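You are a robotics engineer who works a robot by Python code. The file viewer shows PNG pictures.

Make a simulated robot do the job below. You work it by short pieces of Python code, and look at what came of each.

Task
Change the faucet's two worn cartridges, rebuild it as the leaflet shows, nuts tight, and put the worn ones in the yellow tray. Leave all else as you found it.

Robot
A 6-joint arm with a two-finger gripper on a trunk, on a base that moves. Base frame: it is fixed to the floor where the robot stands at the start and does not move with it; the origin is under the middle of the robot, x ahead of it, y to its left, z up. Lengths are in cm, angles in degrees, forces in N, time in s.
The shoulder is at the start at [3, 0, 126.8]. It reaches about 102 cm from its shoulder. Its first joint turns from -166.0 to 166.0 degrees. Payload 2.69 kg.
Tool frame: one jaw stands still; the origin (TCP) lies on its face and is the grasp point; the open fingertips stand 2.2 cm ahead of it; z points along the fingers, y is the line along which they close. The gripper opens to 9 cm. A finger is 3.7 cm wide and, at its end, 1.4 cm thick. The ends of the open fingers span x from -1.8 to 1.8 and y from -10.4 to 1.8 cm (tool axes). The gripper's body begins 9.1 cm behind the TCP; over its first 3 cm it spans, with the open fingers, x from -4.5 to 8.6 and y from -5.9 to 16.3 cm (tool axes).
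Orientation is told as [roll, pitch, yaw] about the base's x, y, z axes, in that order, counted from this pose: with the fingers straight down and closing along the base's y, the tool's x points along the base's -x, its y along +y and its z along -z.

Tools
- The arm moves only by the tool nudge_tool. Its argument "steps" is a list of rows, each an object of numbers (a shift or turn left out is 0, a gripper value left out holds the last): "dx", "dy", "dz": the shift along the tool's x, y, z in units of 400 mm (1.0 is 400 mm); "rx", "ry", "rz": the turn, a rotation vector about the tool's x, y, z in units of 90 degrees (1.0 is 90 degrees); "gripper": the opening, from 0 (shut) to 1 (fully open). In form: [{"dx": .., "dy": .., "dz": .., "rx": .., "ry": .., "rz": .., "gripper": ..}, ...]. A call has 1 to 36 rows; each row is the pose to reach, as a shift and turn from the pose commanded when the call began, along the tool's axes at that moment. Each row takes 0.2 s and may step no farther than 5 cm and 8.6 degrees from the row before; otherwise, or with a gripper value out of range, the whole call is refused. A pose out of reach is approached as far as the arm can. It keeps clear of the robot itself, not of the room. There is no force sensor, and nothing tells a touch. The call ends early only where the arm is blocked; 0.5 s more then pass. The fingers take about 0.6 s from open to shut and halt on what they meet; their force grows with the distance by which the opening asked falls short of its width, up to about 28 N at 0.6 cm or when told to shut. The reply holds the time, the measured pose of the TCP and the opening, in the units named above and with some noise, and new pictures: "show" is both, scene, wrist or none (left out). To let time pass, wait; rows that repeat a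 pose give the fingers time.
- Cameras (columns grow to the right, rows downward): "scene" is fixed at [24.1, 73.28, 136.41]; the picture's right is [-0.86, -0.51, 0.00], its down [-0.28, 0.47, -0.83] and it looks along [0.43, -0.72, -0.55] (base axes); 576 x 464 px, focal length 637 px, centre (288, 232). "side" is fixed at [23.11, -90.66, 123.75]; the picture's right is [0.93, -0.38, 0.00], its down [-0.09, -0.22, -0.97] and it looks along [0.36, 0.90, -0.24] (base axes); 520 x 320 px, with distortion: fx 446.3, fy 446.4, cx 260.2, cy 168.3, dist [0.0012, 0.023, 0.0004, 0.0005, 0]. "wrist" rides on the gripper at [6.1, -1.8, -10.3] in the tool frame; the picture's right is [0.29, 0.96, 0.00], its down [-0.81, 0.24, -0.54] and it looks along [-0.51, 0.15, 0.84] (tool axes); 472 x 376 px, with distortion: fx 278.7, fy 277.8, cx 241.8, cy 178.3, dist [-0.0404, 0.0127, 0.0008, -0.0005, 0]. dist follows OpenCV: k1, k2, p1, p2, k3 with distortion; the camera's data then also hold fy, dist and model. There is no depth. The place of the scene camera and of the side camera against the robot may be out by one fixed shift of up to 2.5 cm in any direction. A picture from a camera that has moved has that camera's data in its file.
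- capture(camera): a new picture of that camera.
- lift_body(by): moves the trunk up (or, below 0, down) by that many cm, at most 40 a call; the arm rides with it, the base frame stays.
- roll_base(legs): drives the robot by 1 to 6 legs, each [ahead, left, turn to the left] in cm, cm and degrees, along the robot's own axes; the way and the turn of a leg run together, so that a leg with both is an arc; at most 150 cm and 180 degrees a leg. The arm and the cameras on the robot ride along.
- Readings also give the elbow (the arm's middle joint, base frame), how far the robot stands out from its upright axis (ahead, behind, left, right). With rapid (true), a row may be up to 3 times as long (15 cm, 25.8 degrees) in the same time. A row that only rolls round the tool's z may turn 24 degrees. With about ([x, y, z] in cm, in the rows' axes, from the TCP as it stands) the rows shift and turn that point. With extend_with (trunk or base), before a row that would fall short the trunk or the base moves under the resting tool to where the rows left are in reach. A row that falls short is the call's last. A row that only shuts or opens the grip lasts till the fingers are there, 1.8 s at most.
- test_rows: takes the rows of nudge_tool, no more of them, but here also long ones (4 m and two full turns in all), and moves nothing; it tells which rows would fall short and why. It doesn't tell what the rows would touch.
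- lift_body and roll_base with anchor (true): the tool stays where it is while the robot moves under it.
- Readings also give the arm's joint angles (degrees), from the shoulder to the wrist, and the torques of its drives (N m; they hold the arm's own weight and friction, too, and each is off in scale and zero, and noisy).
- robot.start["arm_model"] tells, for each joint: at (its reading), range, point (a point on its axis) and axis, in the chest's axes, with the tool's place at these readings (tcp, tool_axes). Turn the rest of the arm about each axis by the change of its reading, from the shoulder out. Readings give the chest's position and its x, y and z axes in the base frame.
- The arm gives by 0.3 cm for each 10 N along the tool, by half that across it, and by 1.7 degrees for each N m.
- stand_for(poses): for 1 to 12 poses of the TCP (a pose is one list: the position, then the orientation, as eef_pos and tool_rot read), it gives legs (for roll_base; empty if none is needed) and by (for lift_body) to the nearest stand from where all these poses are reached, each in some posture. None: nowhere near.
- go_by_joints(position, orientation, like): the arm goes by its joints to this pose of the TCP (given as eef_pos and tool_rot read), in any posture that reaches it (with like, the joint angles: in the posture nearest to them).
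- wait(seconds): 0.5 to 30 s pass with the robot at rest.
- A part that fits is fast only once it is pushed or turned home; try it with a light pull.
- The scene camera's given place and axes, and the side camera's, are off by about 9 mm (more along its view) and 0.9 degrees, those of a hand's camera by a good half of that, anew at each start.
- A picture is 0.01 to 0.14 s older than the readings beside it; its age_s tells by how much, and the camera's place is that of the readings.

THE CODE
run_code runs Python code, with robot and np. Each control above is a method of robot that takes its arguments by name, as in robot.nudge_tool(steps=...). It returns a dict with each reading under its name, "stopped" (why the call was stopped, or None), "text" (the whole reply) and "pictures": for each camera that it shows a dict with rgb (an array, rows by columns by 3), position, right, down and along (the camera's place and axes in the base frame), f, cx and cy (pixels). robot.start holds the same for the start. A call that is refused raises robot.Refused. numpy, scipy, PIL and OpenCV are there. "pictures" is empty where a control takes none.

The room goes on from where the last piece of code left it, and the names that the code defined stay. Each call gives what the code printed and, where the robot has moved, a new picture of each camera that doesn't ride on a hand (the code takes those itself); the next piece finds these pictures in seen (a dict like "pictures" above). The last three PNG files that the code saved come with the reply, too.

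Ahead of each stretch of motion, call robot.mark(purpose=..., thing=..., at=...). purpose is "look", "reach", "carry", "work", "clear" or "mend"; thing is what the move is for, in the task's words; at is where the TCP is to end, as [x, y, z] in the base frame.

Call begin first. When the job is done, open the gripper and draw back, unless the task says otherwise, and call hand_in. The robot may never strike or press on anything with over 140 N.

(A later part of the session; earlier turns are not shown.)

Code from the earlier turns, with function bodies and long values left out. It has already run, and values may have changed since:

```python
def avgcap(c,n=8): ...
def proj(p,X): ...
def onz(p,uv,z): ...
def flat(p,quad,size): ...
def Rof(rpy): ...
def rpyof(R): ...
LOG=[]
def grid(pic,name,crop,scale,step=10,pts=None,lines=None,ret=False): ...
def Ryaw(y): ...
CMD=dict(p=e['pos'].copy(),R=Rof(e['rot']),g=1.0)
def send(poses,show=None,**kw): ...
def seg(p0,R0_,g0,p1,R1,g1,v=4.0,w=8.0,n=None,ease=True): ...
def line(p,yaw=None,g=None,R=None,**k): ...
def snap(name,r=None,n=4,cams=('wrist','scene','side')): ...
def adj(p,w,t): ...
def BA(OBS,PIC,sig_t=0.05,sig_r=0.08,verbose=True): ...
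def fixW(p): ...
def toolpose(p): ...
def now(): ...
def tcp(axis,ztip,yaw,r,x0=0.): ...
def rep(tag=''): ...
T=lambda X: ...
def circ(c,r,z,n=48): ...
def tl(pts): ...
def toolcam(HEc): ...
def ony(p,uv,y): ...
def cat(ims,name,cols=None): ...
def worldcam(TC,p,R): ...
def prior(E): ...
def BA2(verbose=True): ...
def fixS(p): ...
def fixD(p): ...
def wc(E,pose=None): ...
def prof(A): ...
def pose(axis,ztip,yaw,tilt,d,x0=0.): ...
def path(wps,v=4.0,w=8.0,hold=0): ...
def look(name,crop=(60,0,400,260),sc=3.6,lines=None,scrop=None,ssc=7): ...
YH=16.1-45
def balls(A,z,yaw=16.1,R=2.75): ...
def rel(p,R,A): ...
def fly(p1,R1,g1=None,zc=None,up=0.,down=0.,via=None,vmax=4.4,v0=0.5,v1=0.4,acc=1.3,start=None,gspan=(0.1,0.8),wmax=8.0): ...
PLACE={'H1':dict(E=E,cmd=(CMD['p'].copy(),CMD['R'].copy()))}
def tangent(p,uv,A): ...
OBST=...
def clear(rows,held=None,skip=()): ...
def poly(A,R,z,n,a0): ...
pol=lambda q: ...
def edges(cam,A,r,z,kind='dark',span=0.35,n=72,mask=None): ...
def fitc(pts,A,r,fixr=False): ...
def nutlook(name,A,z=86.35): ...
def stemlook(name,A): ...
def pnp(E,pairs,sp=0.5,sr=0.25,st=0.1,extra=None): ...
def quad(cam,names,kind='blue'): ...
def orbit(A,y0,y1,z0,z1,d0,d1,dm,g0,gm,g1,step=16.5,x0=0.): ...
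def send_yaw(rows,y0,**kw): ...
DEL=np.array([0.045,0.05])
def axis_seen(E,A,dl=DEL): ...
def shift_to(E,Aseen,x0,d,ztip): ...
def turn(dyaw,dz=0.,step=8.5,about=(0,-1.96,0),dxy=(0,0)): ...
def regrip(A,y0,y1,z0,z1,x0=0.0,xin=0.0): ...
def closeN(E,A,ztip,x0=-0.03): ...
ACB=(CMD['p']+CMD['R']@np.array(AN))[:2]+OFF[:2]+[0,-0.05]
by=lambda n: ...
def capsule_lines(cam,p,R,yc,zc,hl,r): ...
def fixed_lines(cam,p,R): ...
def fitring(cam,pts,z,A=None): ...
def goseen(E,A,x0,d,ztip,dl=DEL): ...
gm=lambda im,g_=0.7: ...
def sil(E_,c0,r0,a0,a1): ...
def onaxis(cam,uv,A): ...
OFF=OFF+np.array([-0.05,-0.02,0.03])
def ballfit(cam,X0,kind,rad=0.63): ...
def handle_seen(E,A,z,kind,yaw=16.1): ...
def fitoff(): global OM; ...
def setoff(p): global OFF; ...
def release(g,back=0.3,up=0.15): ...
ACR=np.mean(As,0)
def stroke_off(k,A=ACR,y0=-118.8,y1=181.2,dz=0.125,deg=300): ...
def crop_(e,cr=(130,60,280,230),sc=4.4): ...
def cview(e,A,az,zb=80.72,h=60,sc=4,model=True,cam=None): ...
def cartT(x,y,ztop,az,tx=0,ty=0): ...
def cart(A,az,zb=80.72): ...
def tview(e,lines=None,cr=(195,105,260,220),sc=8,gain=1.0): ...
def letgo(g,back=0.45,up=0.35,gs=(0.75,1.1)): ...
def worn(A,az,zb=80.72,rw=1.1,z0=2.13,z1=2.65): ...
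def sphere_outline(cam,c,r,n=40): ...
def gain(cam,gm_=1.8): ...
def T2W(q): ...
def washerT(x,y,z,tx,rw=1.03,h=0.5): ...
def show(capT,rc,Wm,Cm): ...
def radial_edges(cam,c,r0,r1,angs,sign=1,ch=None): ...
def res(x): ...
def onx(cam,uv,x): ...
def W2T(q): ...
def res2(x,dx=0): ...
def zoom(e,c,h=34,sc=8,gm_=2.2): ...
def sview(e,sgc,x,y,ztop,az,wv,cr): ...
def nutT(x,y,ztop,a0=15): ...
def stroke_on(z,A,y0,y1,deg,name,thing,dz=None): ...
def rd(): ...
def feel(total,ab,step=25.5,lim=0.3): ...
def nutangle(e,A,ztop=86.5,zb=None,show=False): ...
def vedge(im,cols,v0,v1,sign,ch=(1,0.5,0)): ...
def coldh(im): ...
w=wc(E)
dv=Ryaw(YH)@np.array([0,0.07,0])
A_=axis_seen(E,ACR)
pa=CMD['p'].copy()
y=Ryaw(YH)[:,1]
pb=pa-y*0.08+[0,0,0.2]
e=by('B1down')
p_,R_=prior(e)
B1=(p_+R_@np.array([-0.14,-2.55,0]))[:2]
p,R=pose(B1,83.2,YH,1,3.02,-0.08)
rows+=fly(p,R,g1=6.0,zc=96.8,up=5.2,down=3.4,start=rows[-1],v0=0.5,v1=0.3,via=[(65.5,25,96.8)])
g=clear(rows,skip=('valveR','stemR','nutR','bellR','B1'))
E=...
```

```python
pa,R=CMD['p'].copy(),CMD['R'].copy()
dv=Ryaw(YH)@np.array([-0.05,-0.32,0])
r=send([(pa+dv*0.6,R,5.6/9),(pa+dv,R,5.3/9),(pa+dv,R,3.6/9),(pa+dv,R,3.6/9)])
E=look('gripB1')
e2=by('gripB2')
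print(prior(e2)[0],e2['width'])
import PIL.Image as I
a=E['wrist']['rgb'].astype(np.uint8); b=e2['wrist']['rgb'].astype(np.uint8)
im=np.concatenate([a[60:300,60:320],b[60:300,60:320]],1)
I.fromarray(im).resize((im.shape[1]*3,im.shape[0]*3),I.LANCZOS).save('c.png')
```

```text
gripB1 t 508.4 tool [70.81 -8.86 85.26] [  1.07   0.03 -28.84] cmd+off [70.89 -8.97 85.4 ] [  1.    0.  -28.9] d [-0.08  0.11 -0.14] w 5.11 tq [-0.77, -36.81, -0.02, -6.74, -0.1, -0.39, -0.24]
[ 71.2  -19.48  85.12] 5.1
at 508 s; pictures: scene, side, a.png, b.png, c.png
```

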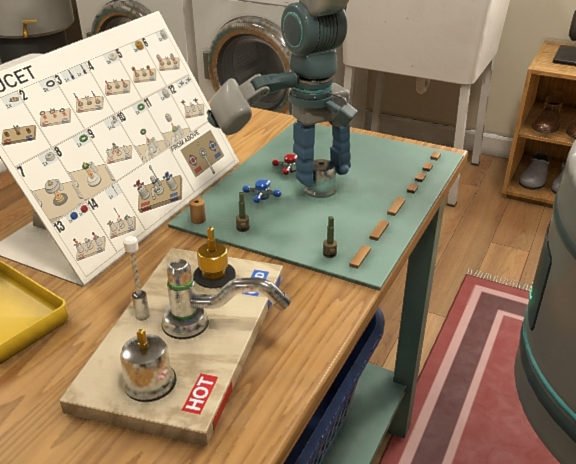

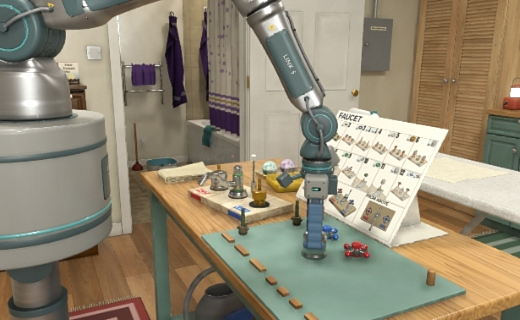

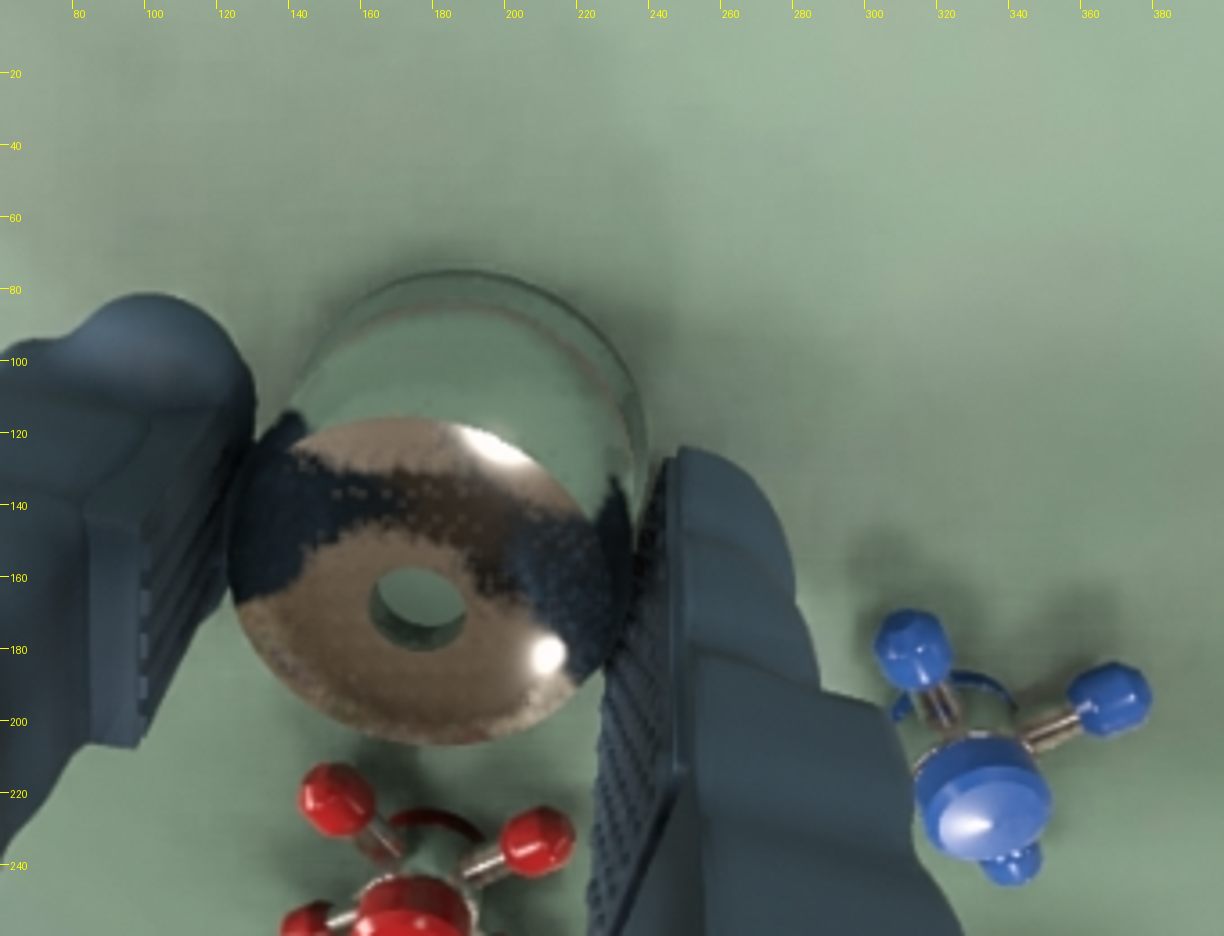

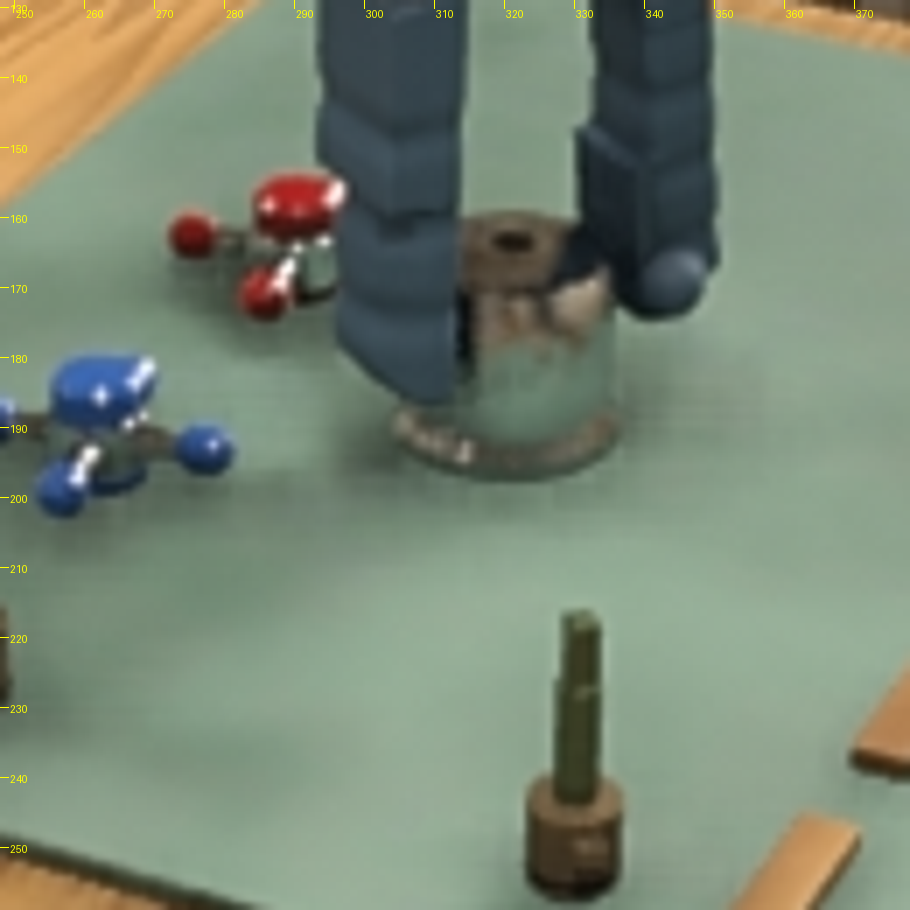

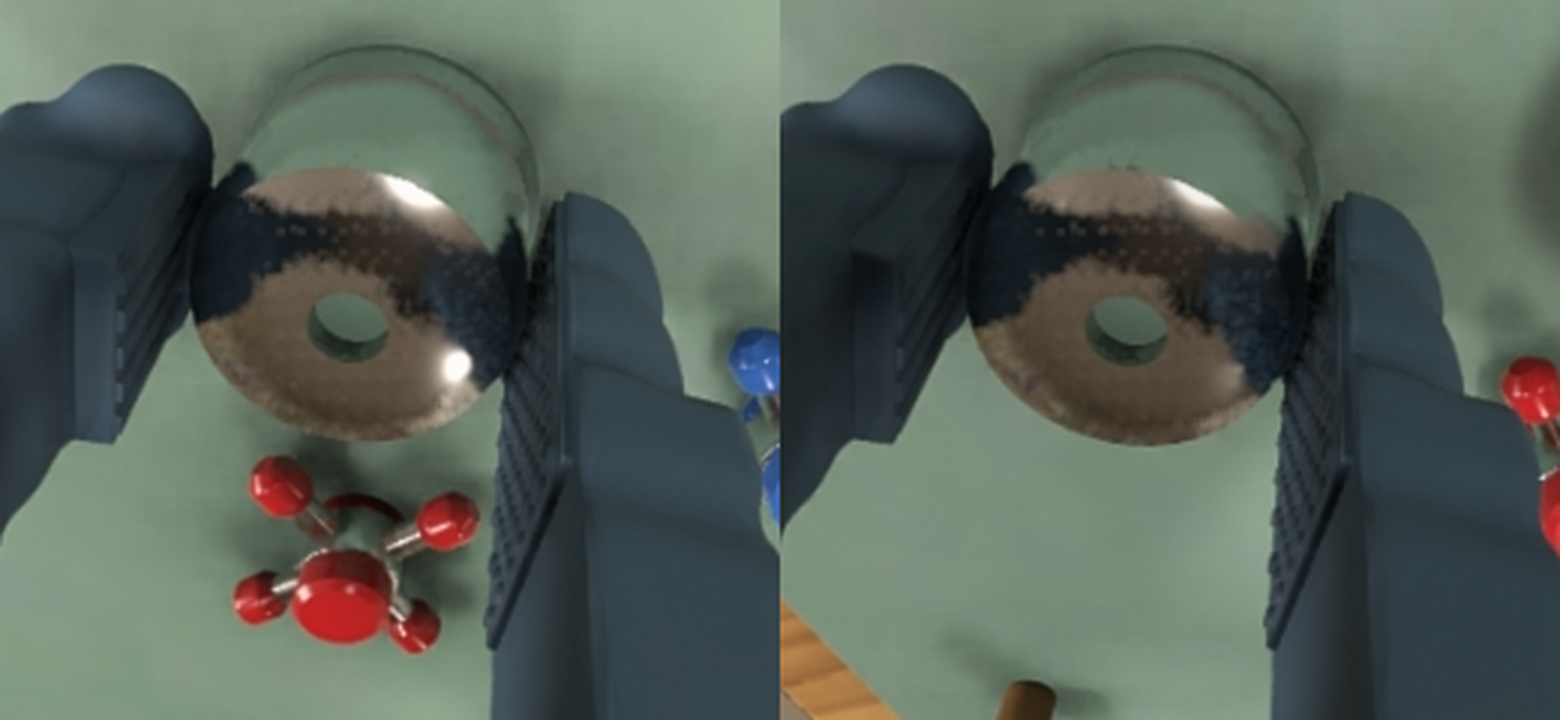

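```python
setoff(ACB)
p1,R1=pose(ACB,89.35,YH,1,2.58,-0.12)
rows=fly(p1,R1,zc=96.3,up=3.0,down=3.6,v1=0.35)
print(clear(rows,held=((0,-2.55,4.6),2.7),skip=('B1','valveC','stemC','nutC')))
print(np.array([r_[0]+OFF for r_ in rows]))
for n in ['aboveB2','lowB2','homeB2']:
    e=by(n); print(n,rel(*prior(e),axis_seen(e,ACR)) if n!='homeB2' else rel(*prior(e),ACR), e['tq'])
```

```text
rows 16 gaps {'H1': 1.9}
1.9367181859040747
[[70.89 -8.86 85.91]
 [70.89 -8.86 86.86]
 [70.89 -8.86 88.13]
 [70.89 -8.34 91.25]
 [70.85 -5.68 94.4 ]
 [70.8  -1.73 95.87]
 [70.75  2.49 96.29]
 [70.69  6.74 96.3 ]
 [70.64 10.99 96.3 ]
 [70.58 15.24 96.3 ]
 [70.53 19.3  96.28]
 [70.49 22.06 95.22]
 [70.49 22.07 93.83]
 [70.49 22.07 92.77]
 [70.49 22.07 92.01]
 [70.49 22.07 91.55]]
aboveB2 {'x0': np.float64(-0.1), 'd': np.float64(2.51), 'ztip': np.float64(89.45), 'rpy': array([  1.01,  -0.13, -29.15])} [-0.88, -35.28, -0.69, -6.46, -0.24, -0.48, -0.23]
lowB2 {'x0': np.float64(-0.13), 'd': np.float64(2.55), 'ztip': np.float64(87.88), 'rpy': array([  0.96,   0.04, -29.12])} [-0.69, -35.95, -0.2, -6.77, -0.14, -0.35, -0.18]
homeB2 {'x0': np.float64(-0.05), 'd': np.float64(2.72), 'ztip': np.float64(84.96), 'rpy': array([  0.9 ,  -0.04, -29.08])} [-0.84, -31.85, -0.25, -5.96, -0.04, -0.88, -0.24]
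at 508 s; pictures: none, as the robot has not moved
```

```python
robot.mark(purpose='carry',thing='cold bell',at=[float(x) for x in p1-[0,0,4.4]])
r=send(rows)
E=look('aboveB1',crop=(60,0,400,280),sc=3.4)
As=axis_seen(E,ACB); print(As,rel(*prior(E),As))
e2=by('aboveB2')
a=E['wrist']['rgb'].astype(np.uint8); b=e2['wrist']['rgb'].astype(np.uint8)
im=np.concatenate([a[0:240,60:320],b[0:240,60:320]],1)
I.fromarray(im).resize((im.shape[1]*3,im.shape[0]*3),I.LANCZOS).save('c.png')
```

```text
aboveB1 t 512.6 tool [70.37 22.1  91.33] [  1.14  -0.01 -28.79] cmd+off [70.49 22.07 91.55] [  1.    0.  -28.9] d [-0.12  0.03 -0.22] w 5.11 tq [-0.32, -35.7, -0.22, -5.79, -0.14, -0.48, -0.22]
[69.38 19.67] {'x0': np.float64(-0.3), 'd': np.float64(2.65), 'ztip': np.float64(89.13), 'rpy': array([  1.14,  -0.01, -28.79])}
at 513 s; pictures: scene, side, a.png, b.png, c.png
```

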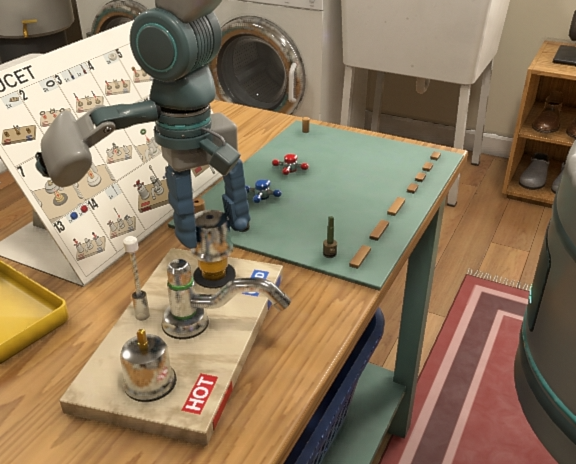

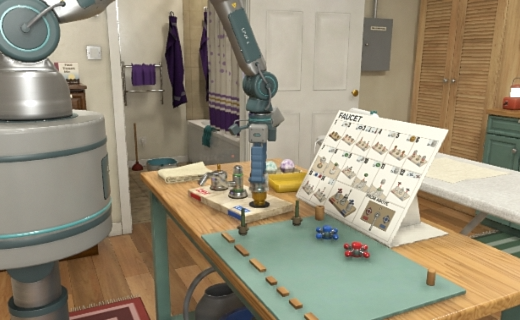

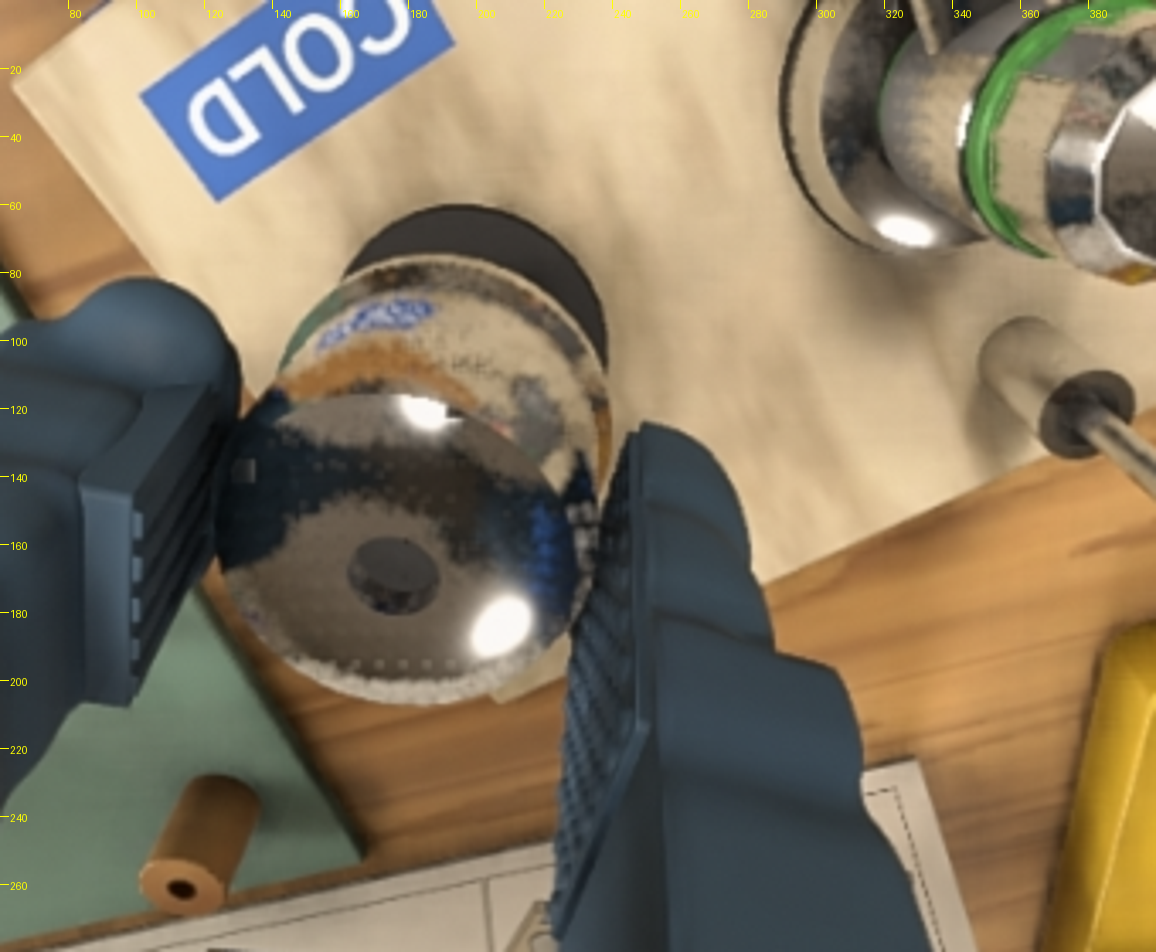

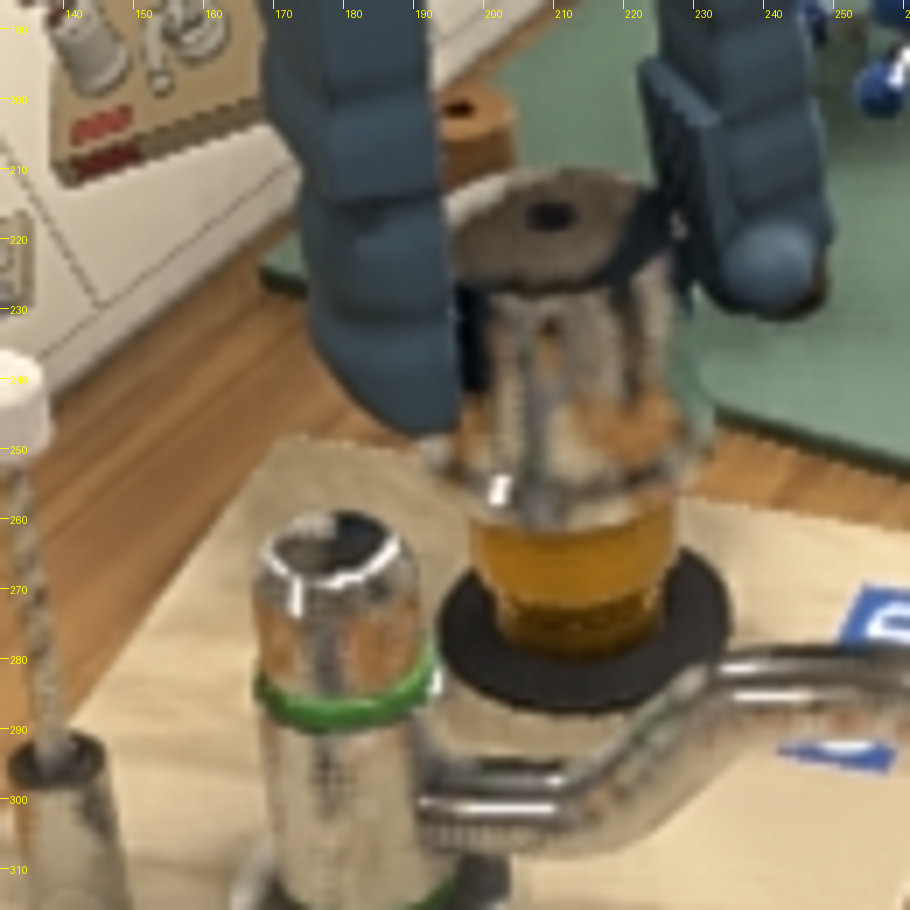

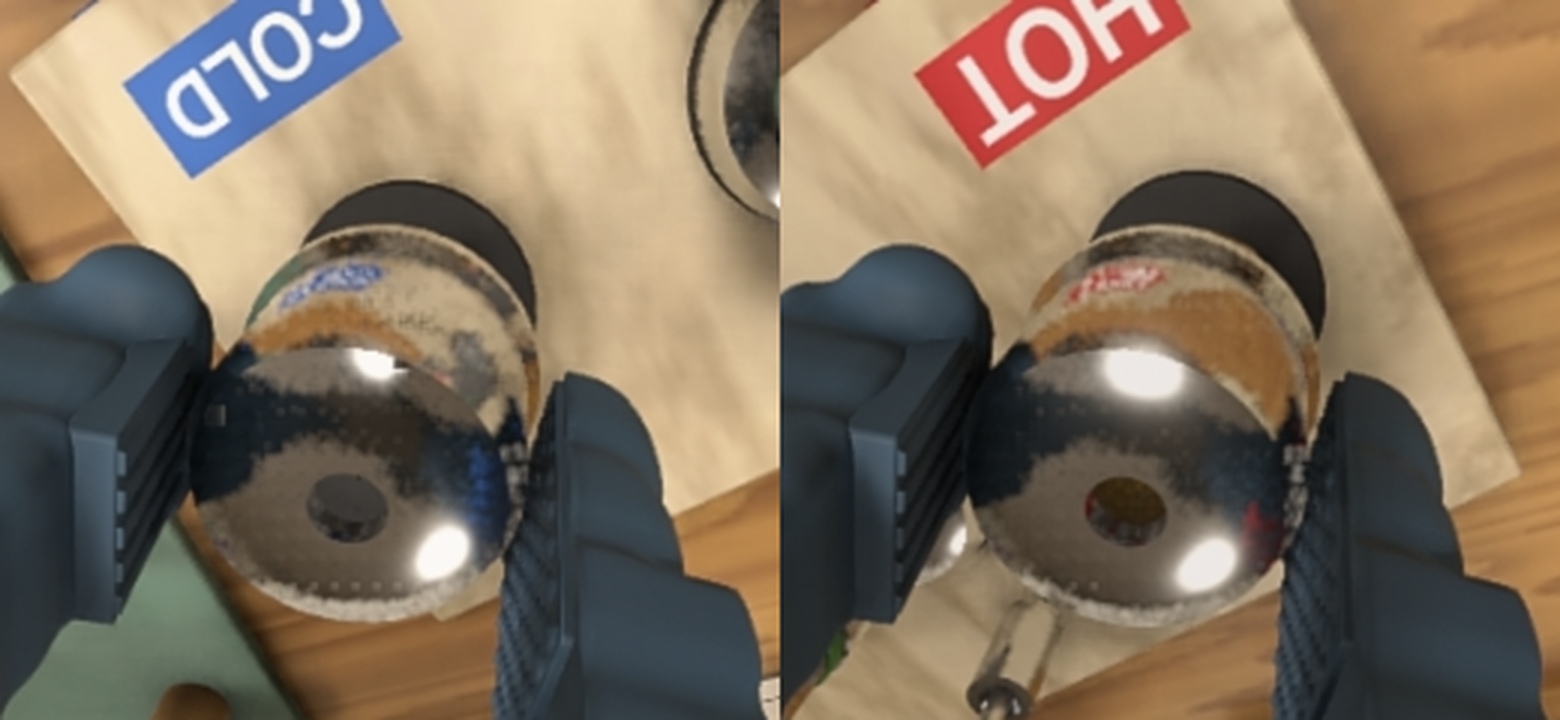

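```python
pa,R=CMD['p'].copy(),CMD['R'].copy()
dv=shift_to(E,As,-0.13,2.6,87.8); print(dv)
h=dv*[1,1,0]
r=send([(pa+h*0.7+[0,0,dv[2]*0.25],R,CMD['g']),(pa+h+[0,0,dv[2]*0.65],R,CMD['g']),(pa+dv,R,CMD['g'])])
E=look('lowB1',crop=(60,0,400,280),sc=3.4)
As=axis_seen(E,ACB); print(As,rel(*prior(E),As))
e2=by('lowB2')
a=E['wrist']['rgb'].astype(np.uint8); b=e2['wrist']['rgb'].astype(np.uint8)
im=np.concatenate([a[0:240,60:320],b[0:240,60:320]],1)
I.fromarray(im).resize((im.shape[1]*3,im.shape[0]*3),I.LANCZOS).save('c.png')
```

```text
[ 0.12 -0.13 -1.33]
lowB1 t 513.5 tool [70.48 21.86 90.1 ] [  1.04   0.08 -28.79] cmd+off [70.62 21.94 90.22] [  1.    0.  -28.9] d [-0.14 -0.09 -0.12] w 5.11 tq [0.01, -35.92, -0.19, -5.74, -0.15, -0.45, -0.27]
[69.26 19.65] {'x0': np.float64(0.01), 'd': np.float64(2.56), 'ztip': np.float64(87.9), 'rpy': array([  1.04,   0.08, -28.79])}
at 514 s; pictures: scene, side, a.png, b.png, c.png
```

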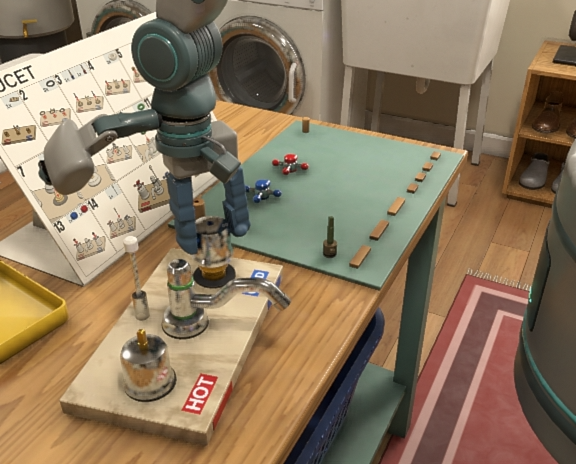

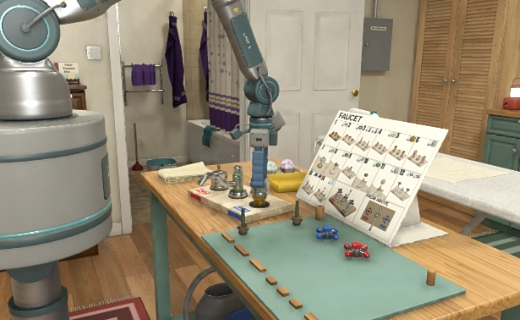

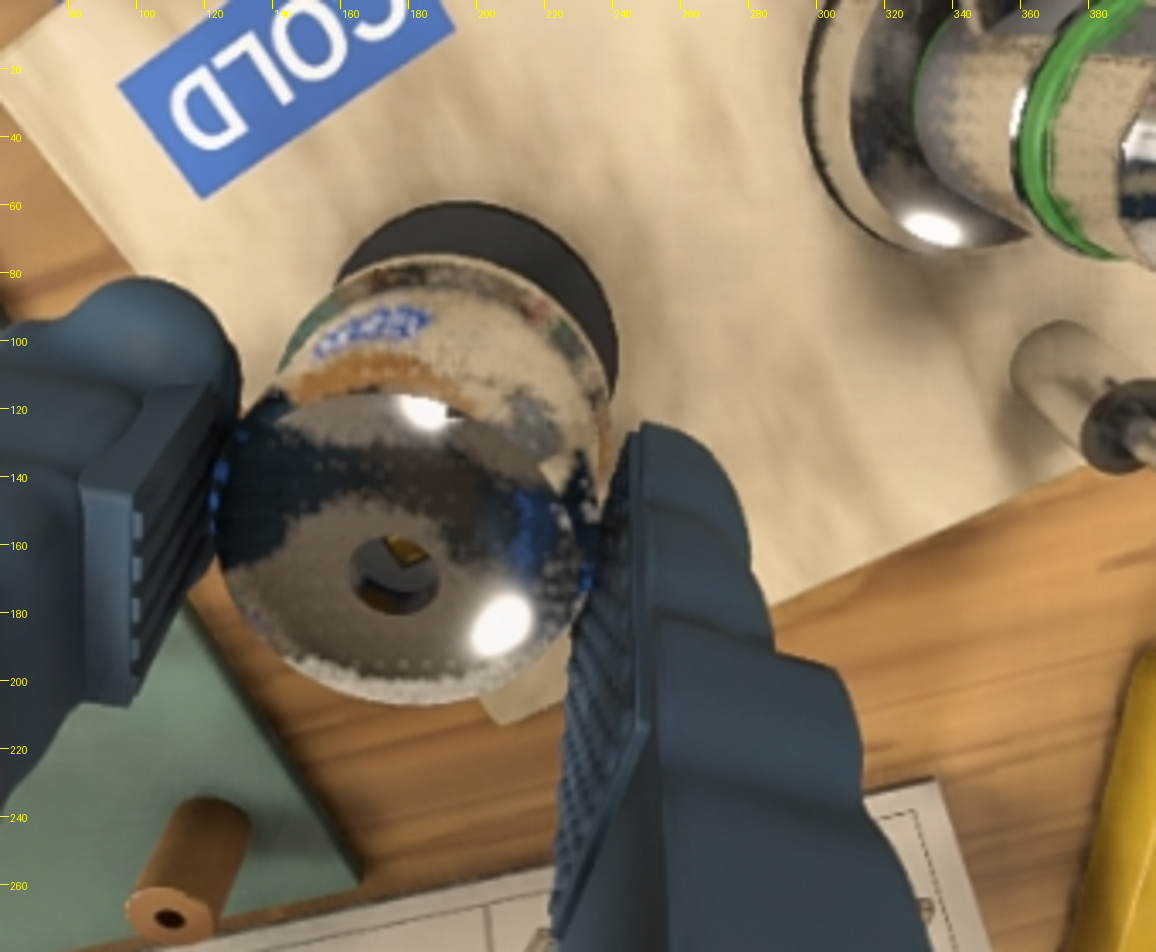

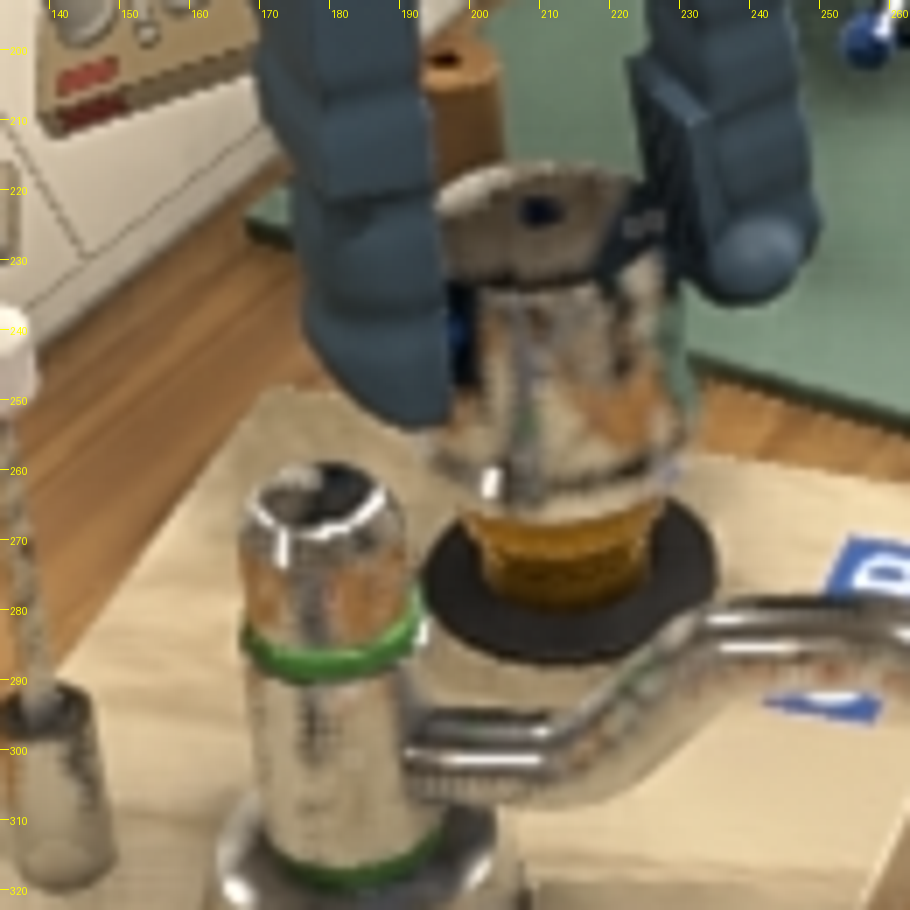

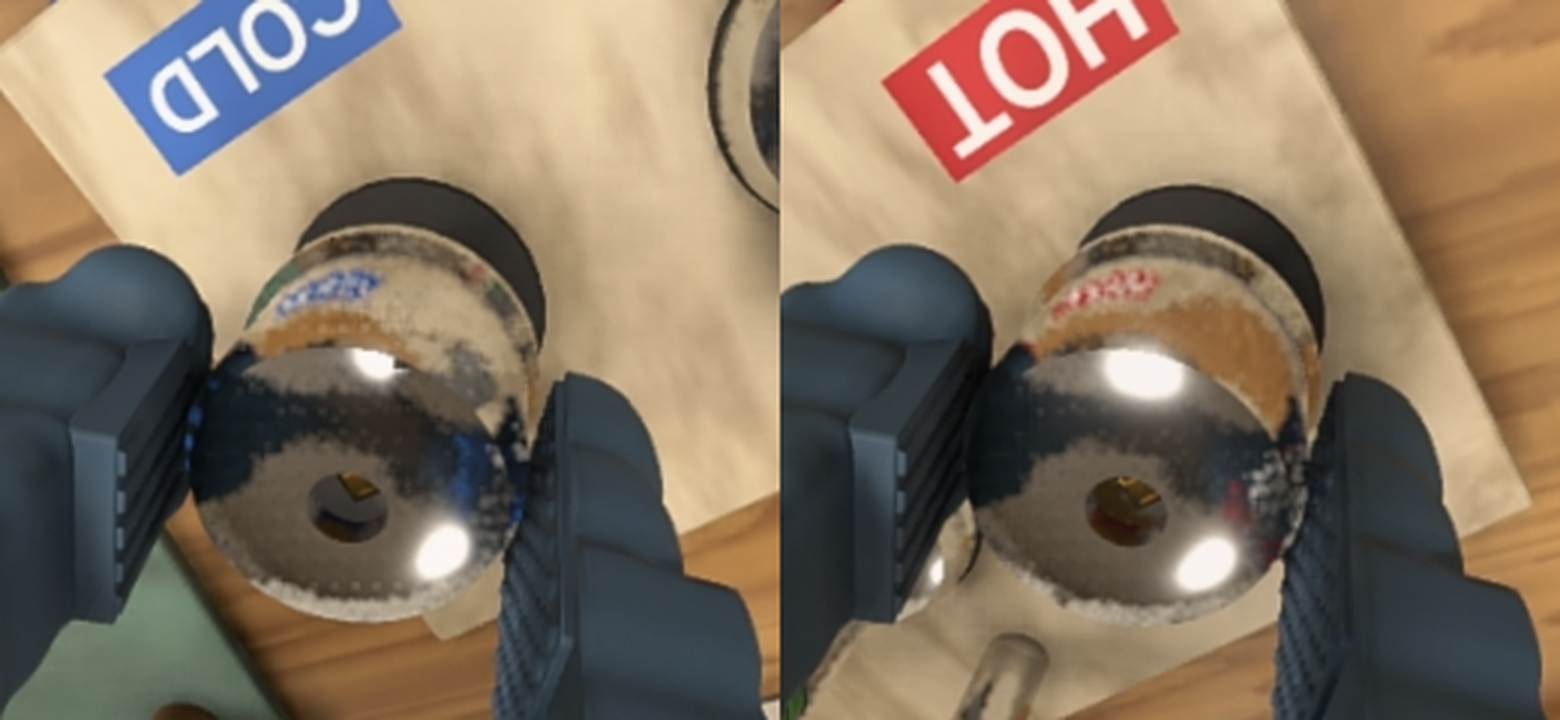

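```python
pa,R=CMD['p'].copy(),CMD['R'].copy()
h=Ryaw(YH)@np.array([0.09,0.03,0])
rows=[(pa+h+[0,0,-0.25],R,CMD['g'])]+[(pa+h+[0,0,-z],R,CMD['g']) for z in (0.7,1.25,1.85,2.4,2.8,3.05,3.2)]
r=send(rows)
E=look('homeB1',crop=(60,0,400,280),sc=3.4)
print(rel(*prior(E),ACB))
e2=by('homeB2'); print(prior(e2)[0]-e2['cmd'][0])
a=E['wrist']['rgb'].astype(np.uint8); b=e2['wrist']['rgb'].astype(np.uint8)
im=np.concatenate([a[0:240,60:320],b[0:240,60:320]],1)
I.fromarray(im).resize((im.shape[1]*3,im.shape[0]*3),I.LANCZOS).save('c.png')
```

```text
homeB1 t 515.2 tool [70.59 22.04 87.04] [  0.92  -0.12 -28.92] cmd+off [70.55 22.01 87.02] [  1.    0.  -28.9] d [0.03 0.03 0.02] w 5.11 tq [0.73, -33.43, -0.64, -5.12, -0.13, -0.33, -0.22]
{'x0': np.float64(-0.02), 'd': np.float64(2.6), 'ztip': np.float64(84.84), 'rpy': array([  0.92,  -0.12, -28.92])}
[-0.    0.13  0.28]
at 515 s; pictures: scene, side, a.png, b.png, c.png
```

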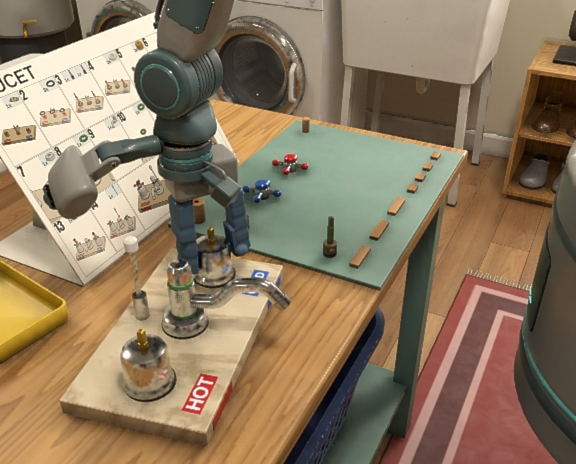

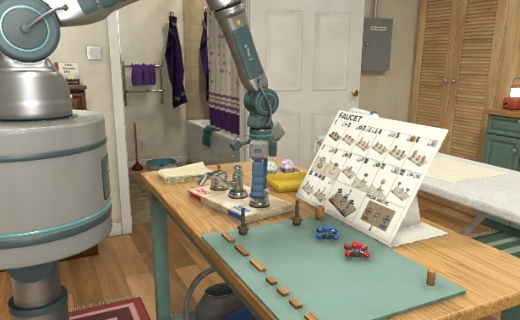

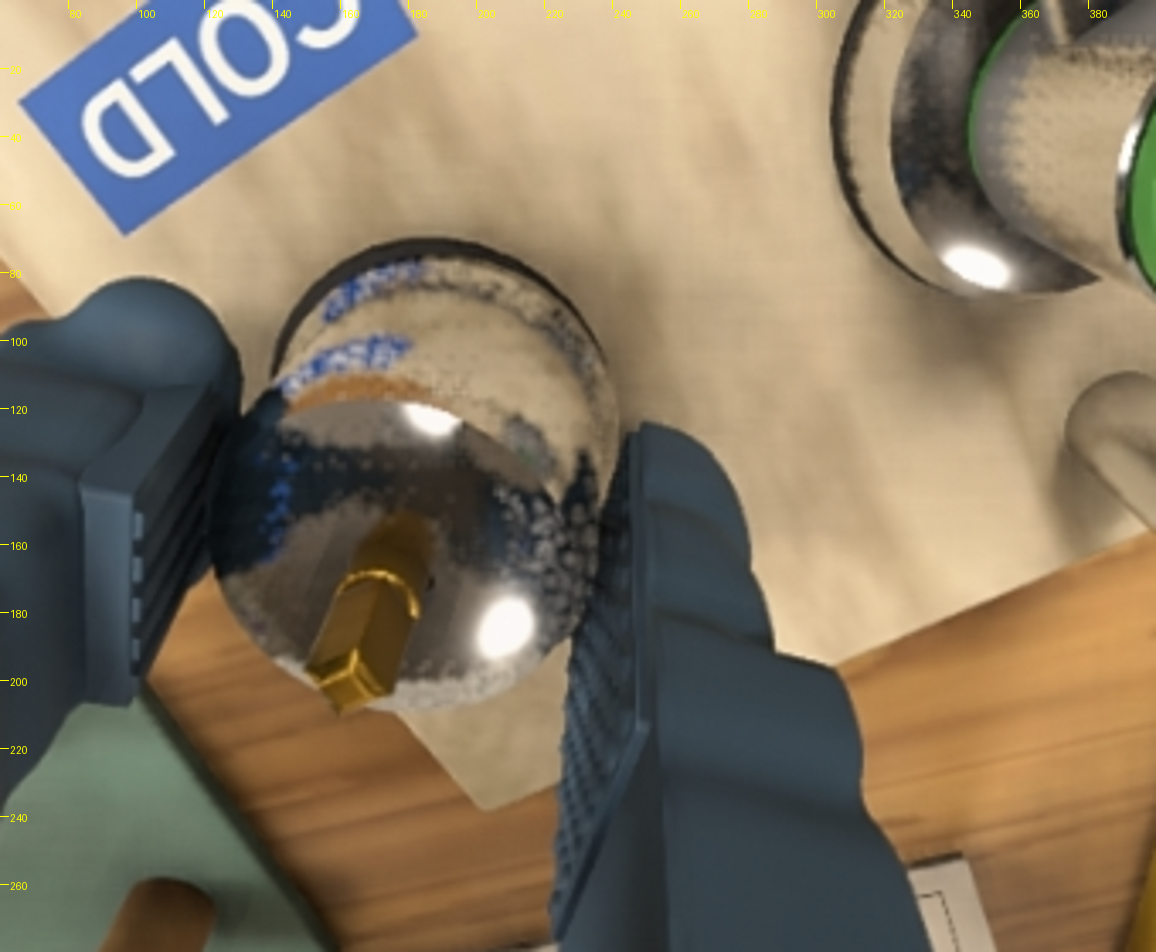

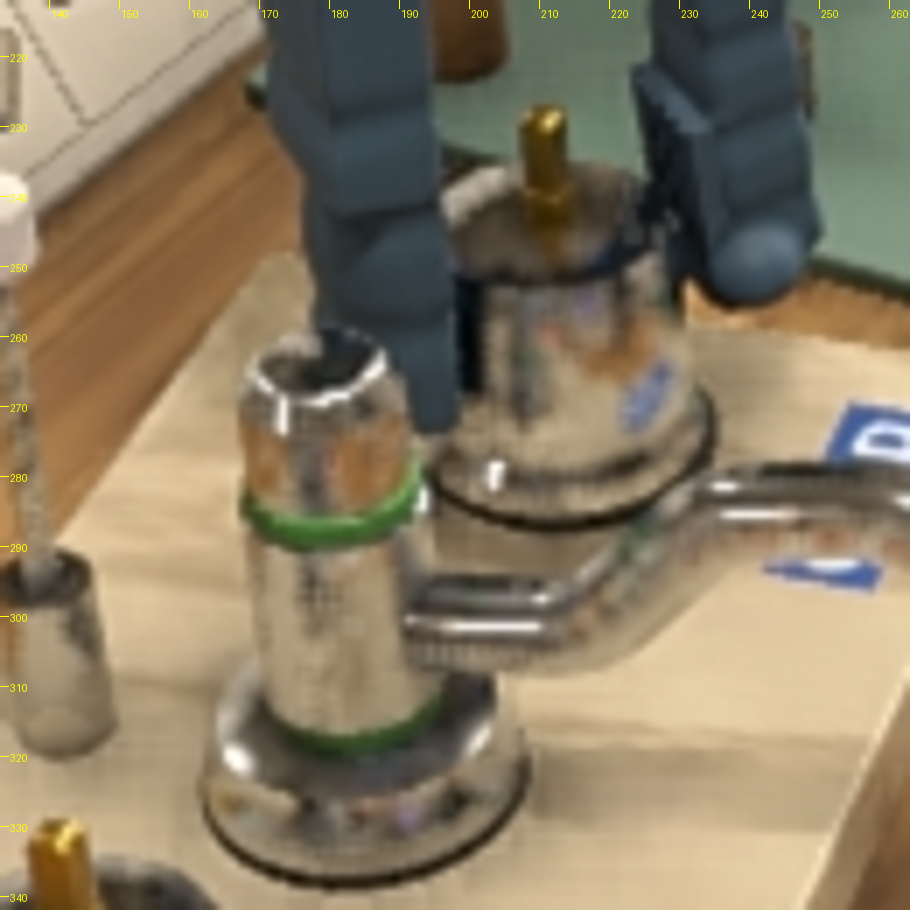

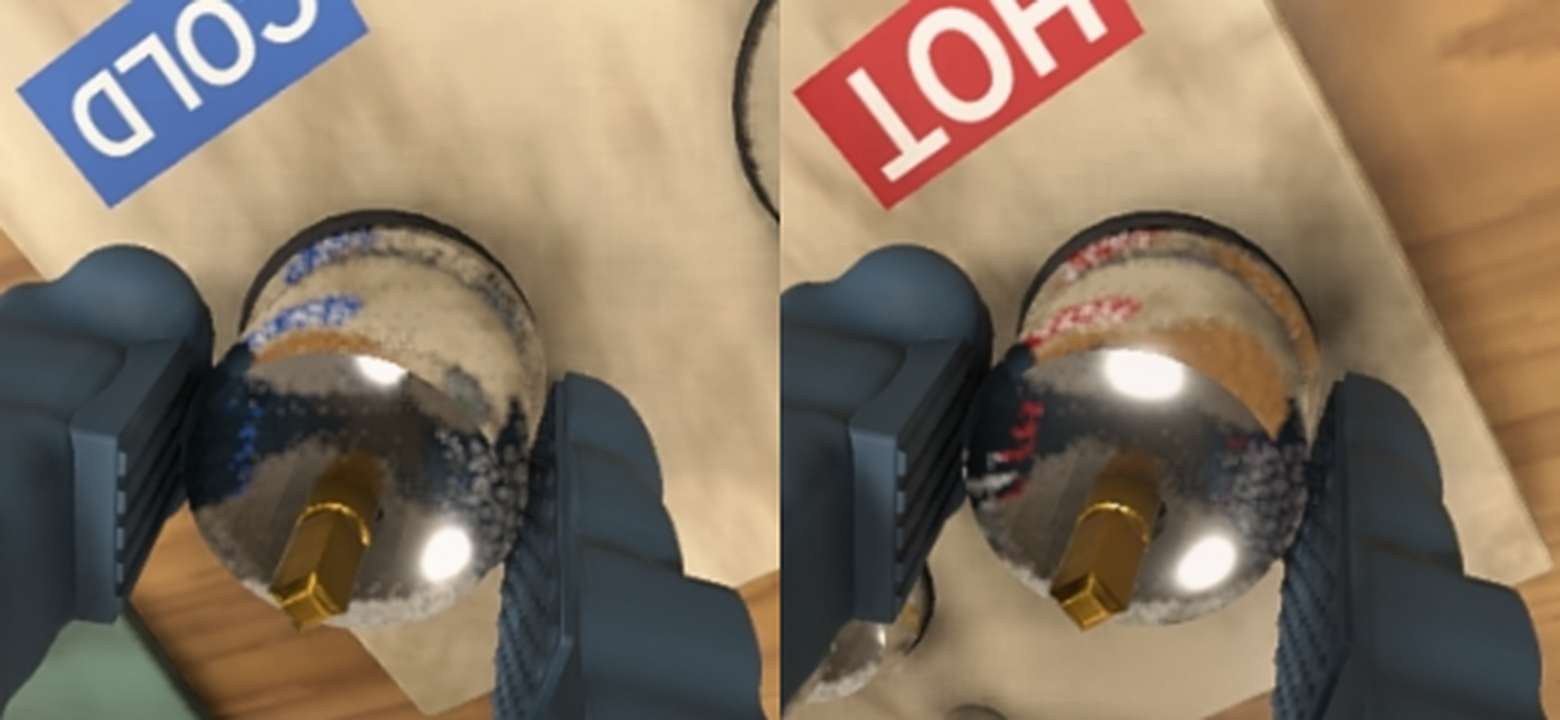

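```python
print([e['name'] for e in LOG][:40])
s=avgcap('scene',12)['rgb']
def up(a,sc): 
    a=np.clip(a,0,255).astype(np.uint8); return I.fromarray(a).resize((int(a.shape[1]*sc),int(a.shape[0]*sc)),I.LANCZOS)
s0=by('rolled')['scene']['rgb']
up(s0[0:290,0:250],5).save('a.png')
ims=[by(n)['wrist']['rgb'][40:300,60:330] for n in ['gripH','pullH','H1down','gripHR','H2down']]
ims.append(ims[-1]*0)
up(np.concatenate([np.concatenate(ims[:3],1),np.concatenate(ims[3:],1)],0),2.2).save('b.png')
for n in ['gripH','pullH','H1down','gripHR','H2down']:
    e=by(n); print(n,prior(e)[0],rpyof(prior(e)[1]),e['cmd'][0],e['width'],e['tq'])
print(PLACE['H1'].keys() if hasattr(PLACE['H1'],'keys') else type(PLACE['H1']))
```

```text
['start', 'rolled', 'in1', 'abovecap', 'preH', 'gripH', 'pullH', 'H1above', 'H1down', 'preB', 'gripB', 'pullB', 'B1down', 'aboveN', 'gripN', 'n0', 'n8', 'n30', 'n165', 'n233', 'npull', 'n318', 'npull2', 'regrip1', 'grip2', 'n428', 'n538', 'n648', 'npull3', 'regrip2', 'grip', 'n741', 'n911', 'n978', 'npull4', 'regrip3', 'grip', 'n1105', 'n1308', 'regrip4']
gripH [70.4  21.61 90.93] [  7.84   0.02 -29.02] [70.51 21.56 91.09] 4.31 [-0.2, -32.45, -0.01, -6.32, -0.04, -0.43, -0.21]
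pullH [70.41 21.61 91.76] [  8.01  -0.02 -29.  ] [70.51 21.56 91.89] 4.31 [-1.74, -34.73, -0.95, -6.33, 0.11, -0.45, -0.3]
H1down [78.15 -2.08 83.18] [  7.88   0.11 -29.05] [78.22 -2.21 83.22] 4.31 [-0.31, -36.62, 0.25, -6.97, 0.04, -0.28, -0.24]
gripHR [64.68 41.11 90.82] [  7.84  -0.16 -28.99] [64.77 40.86 90.91] 4.32 [1.59, -32.64, -0.38, -6.0, -0.21, -0.71, -0.22]
H2down [ 79.05 -13.04  83.22] [  7.53  -0.09 -29.06] [ 79.21 -13.08  82.96] 4.32 [-0.47, -37.48, -0.49, -8.25, 0.03, -0.52, -0.3]
dict_keys(['E', 'cmd'])
at 515 s; pictures: a.png, b.png
```

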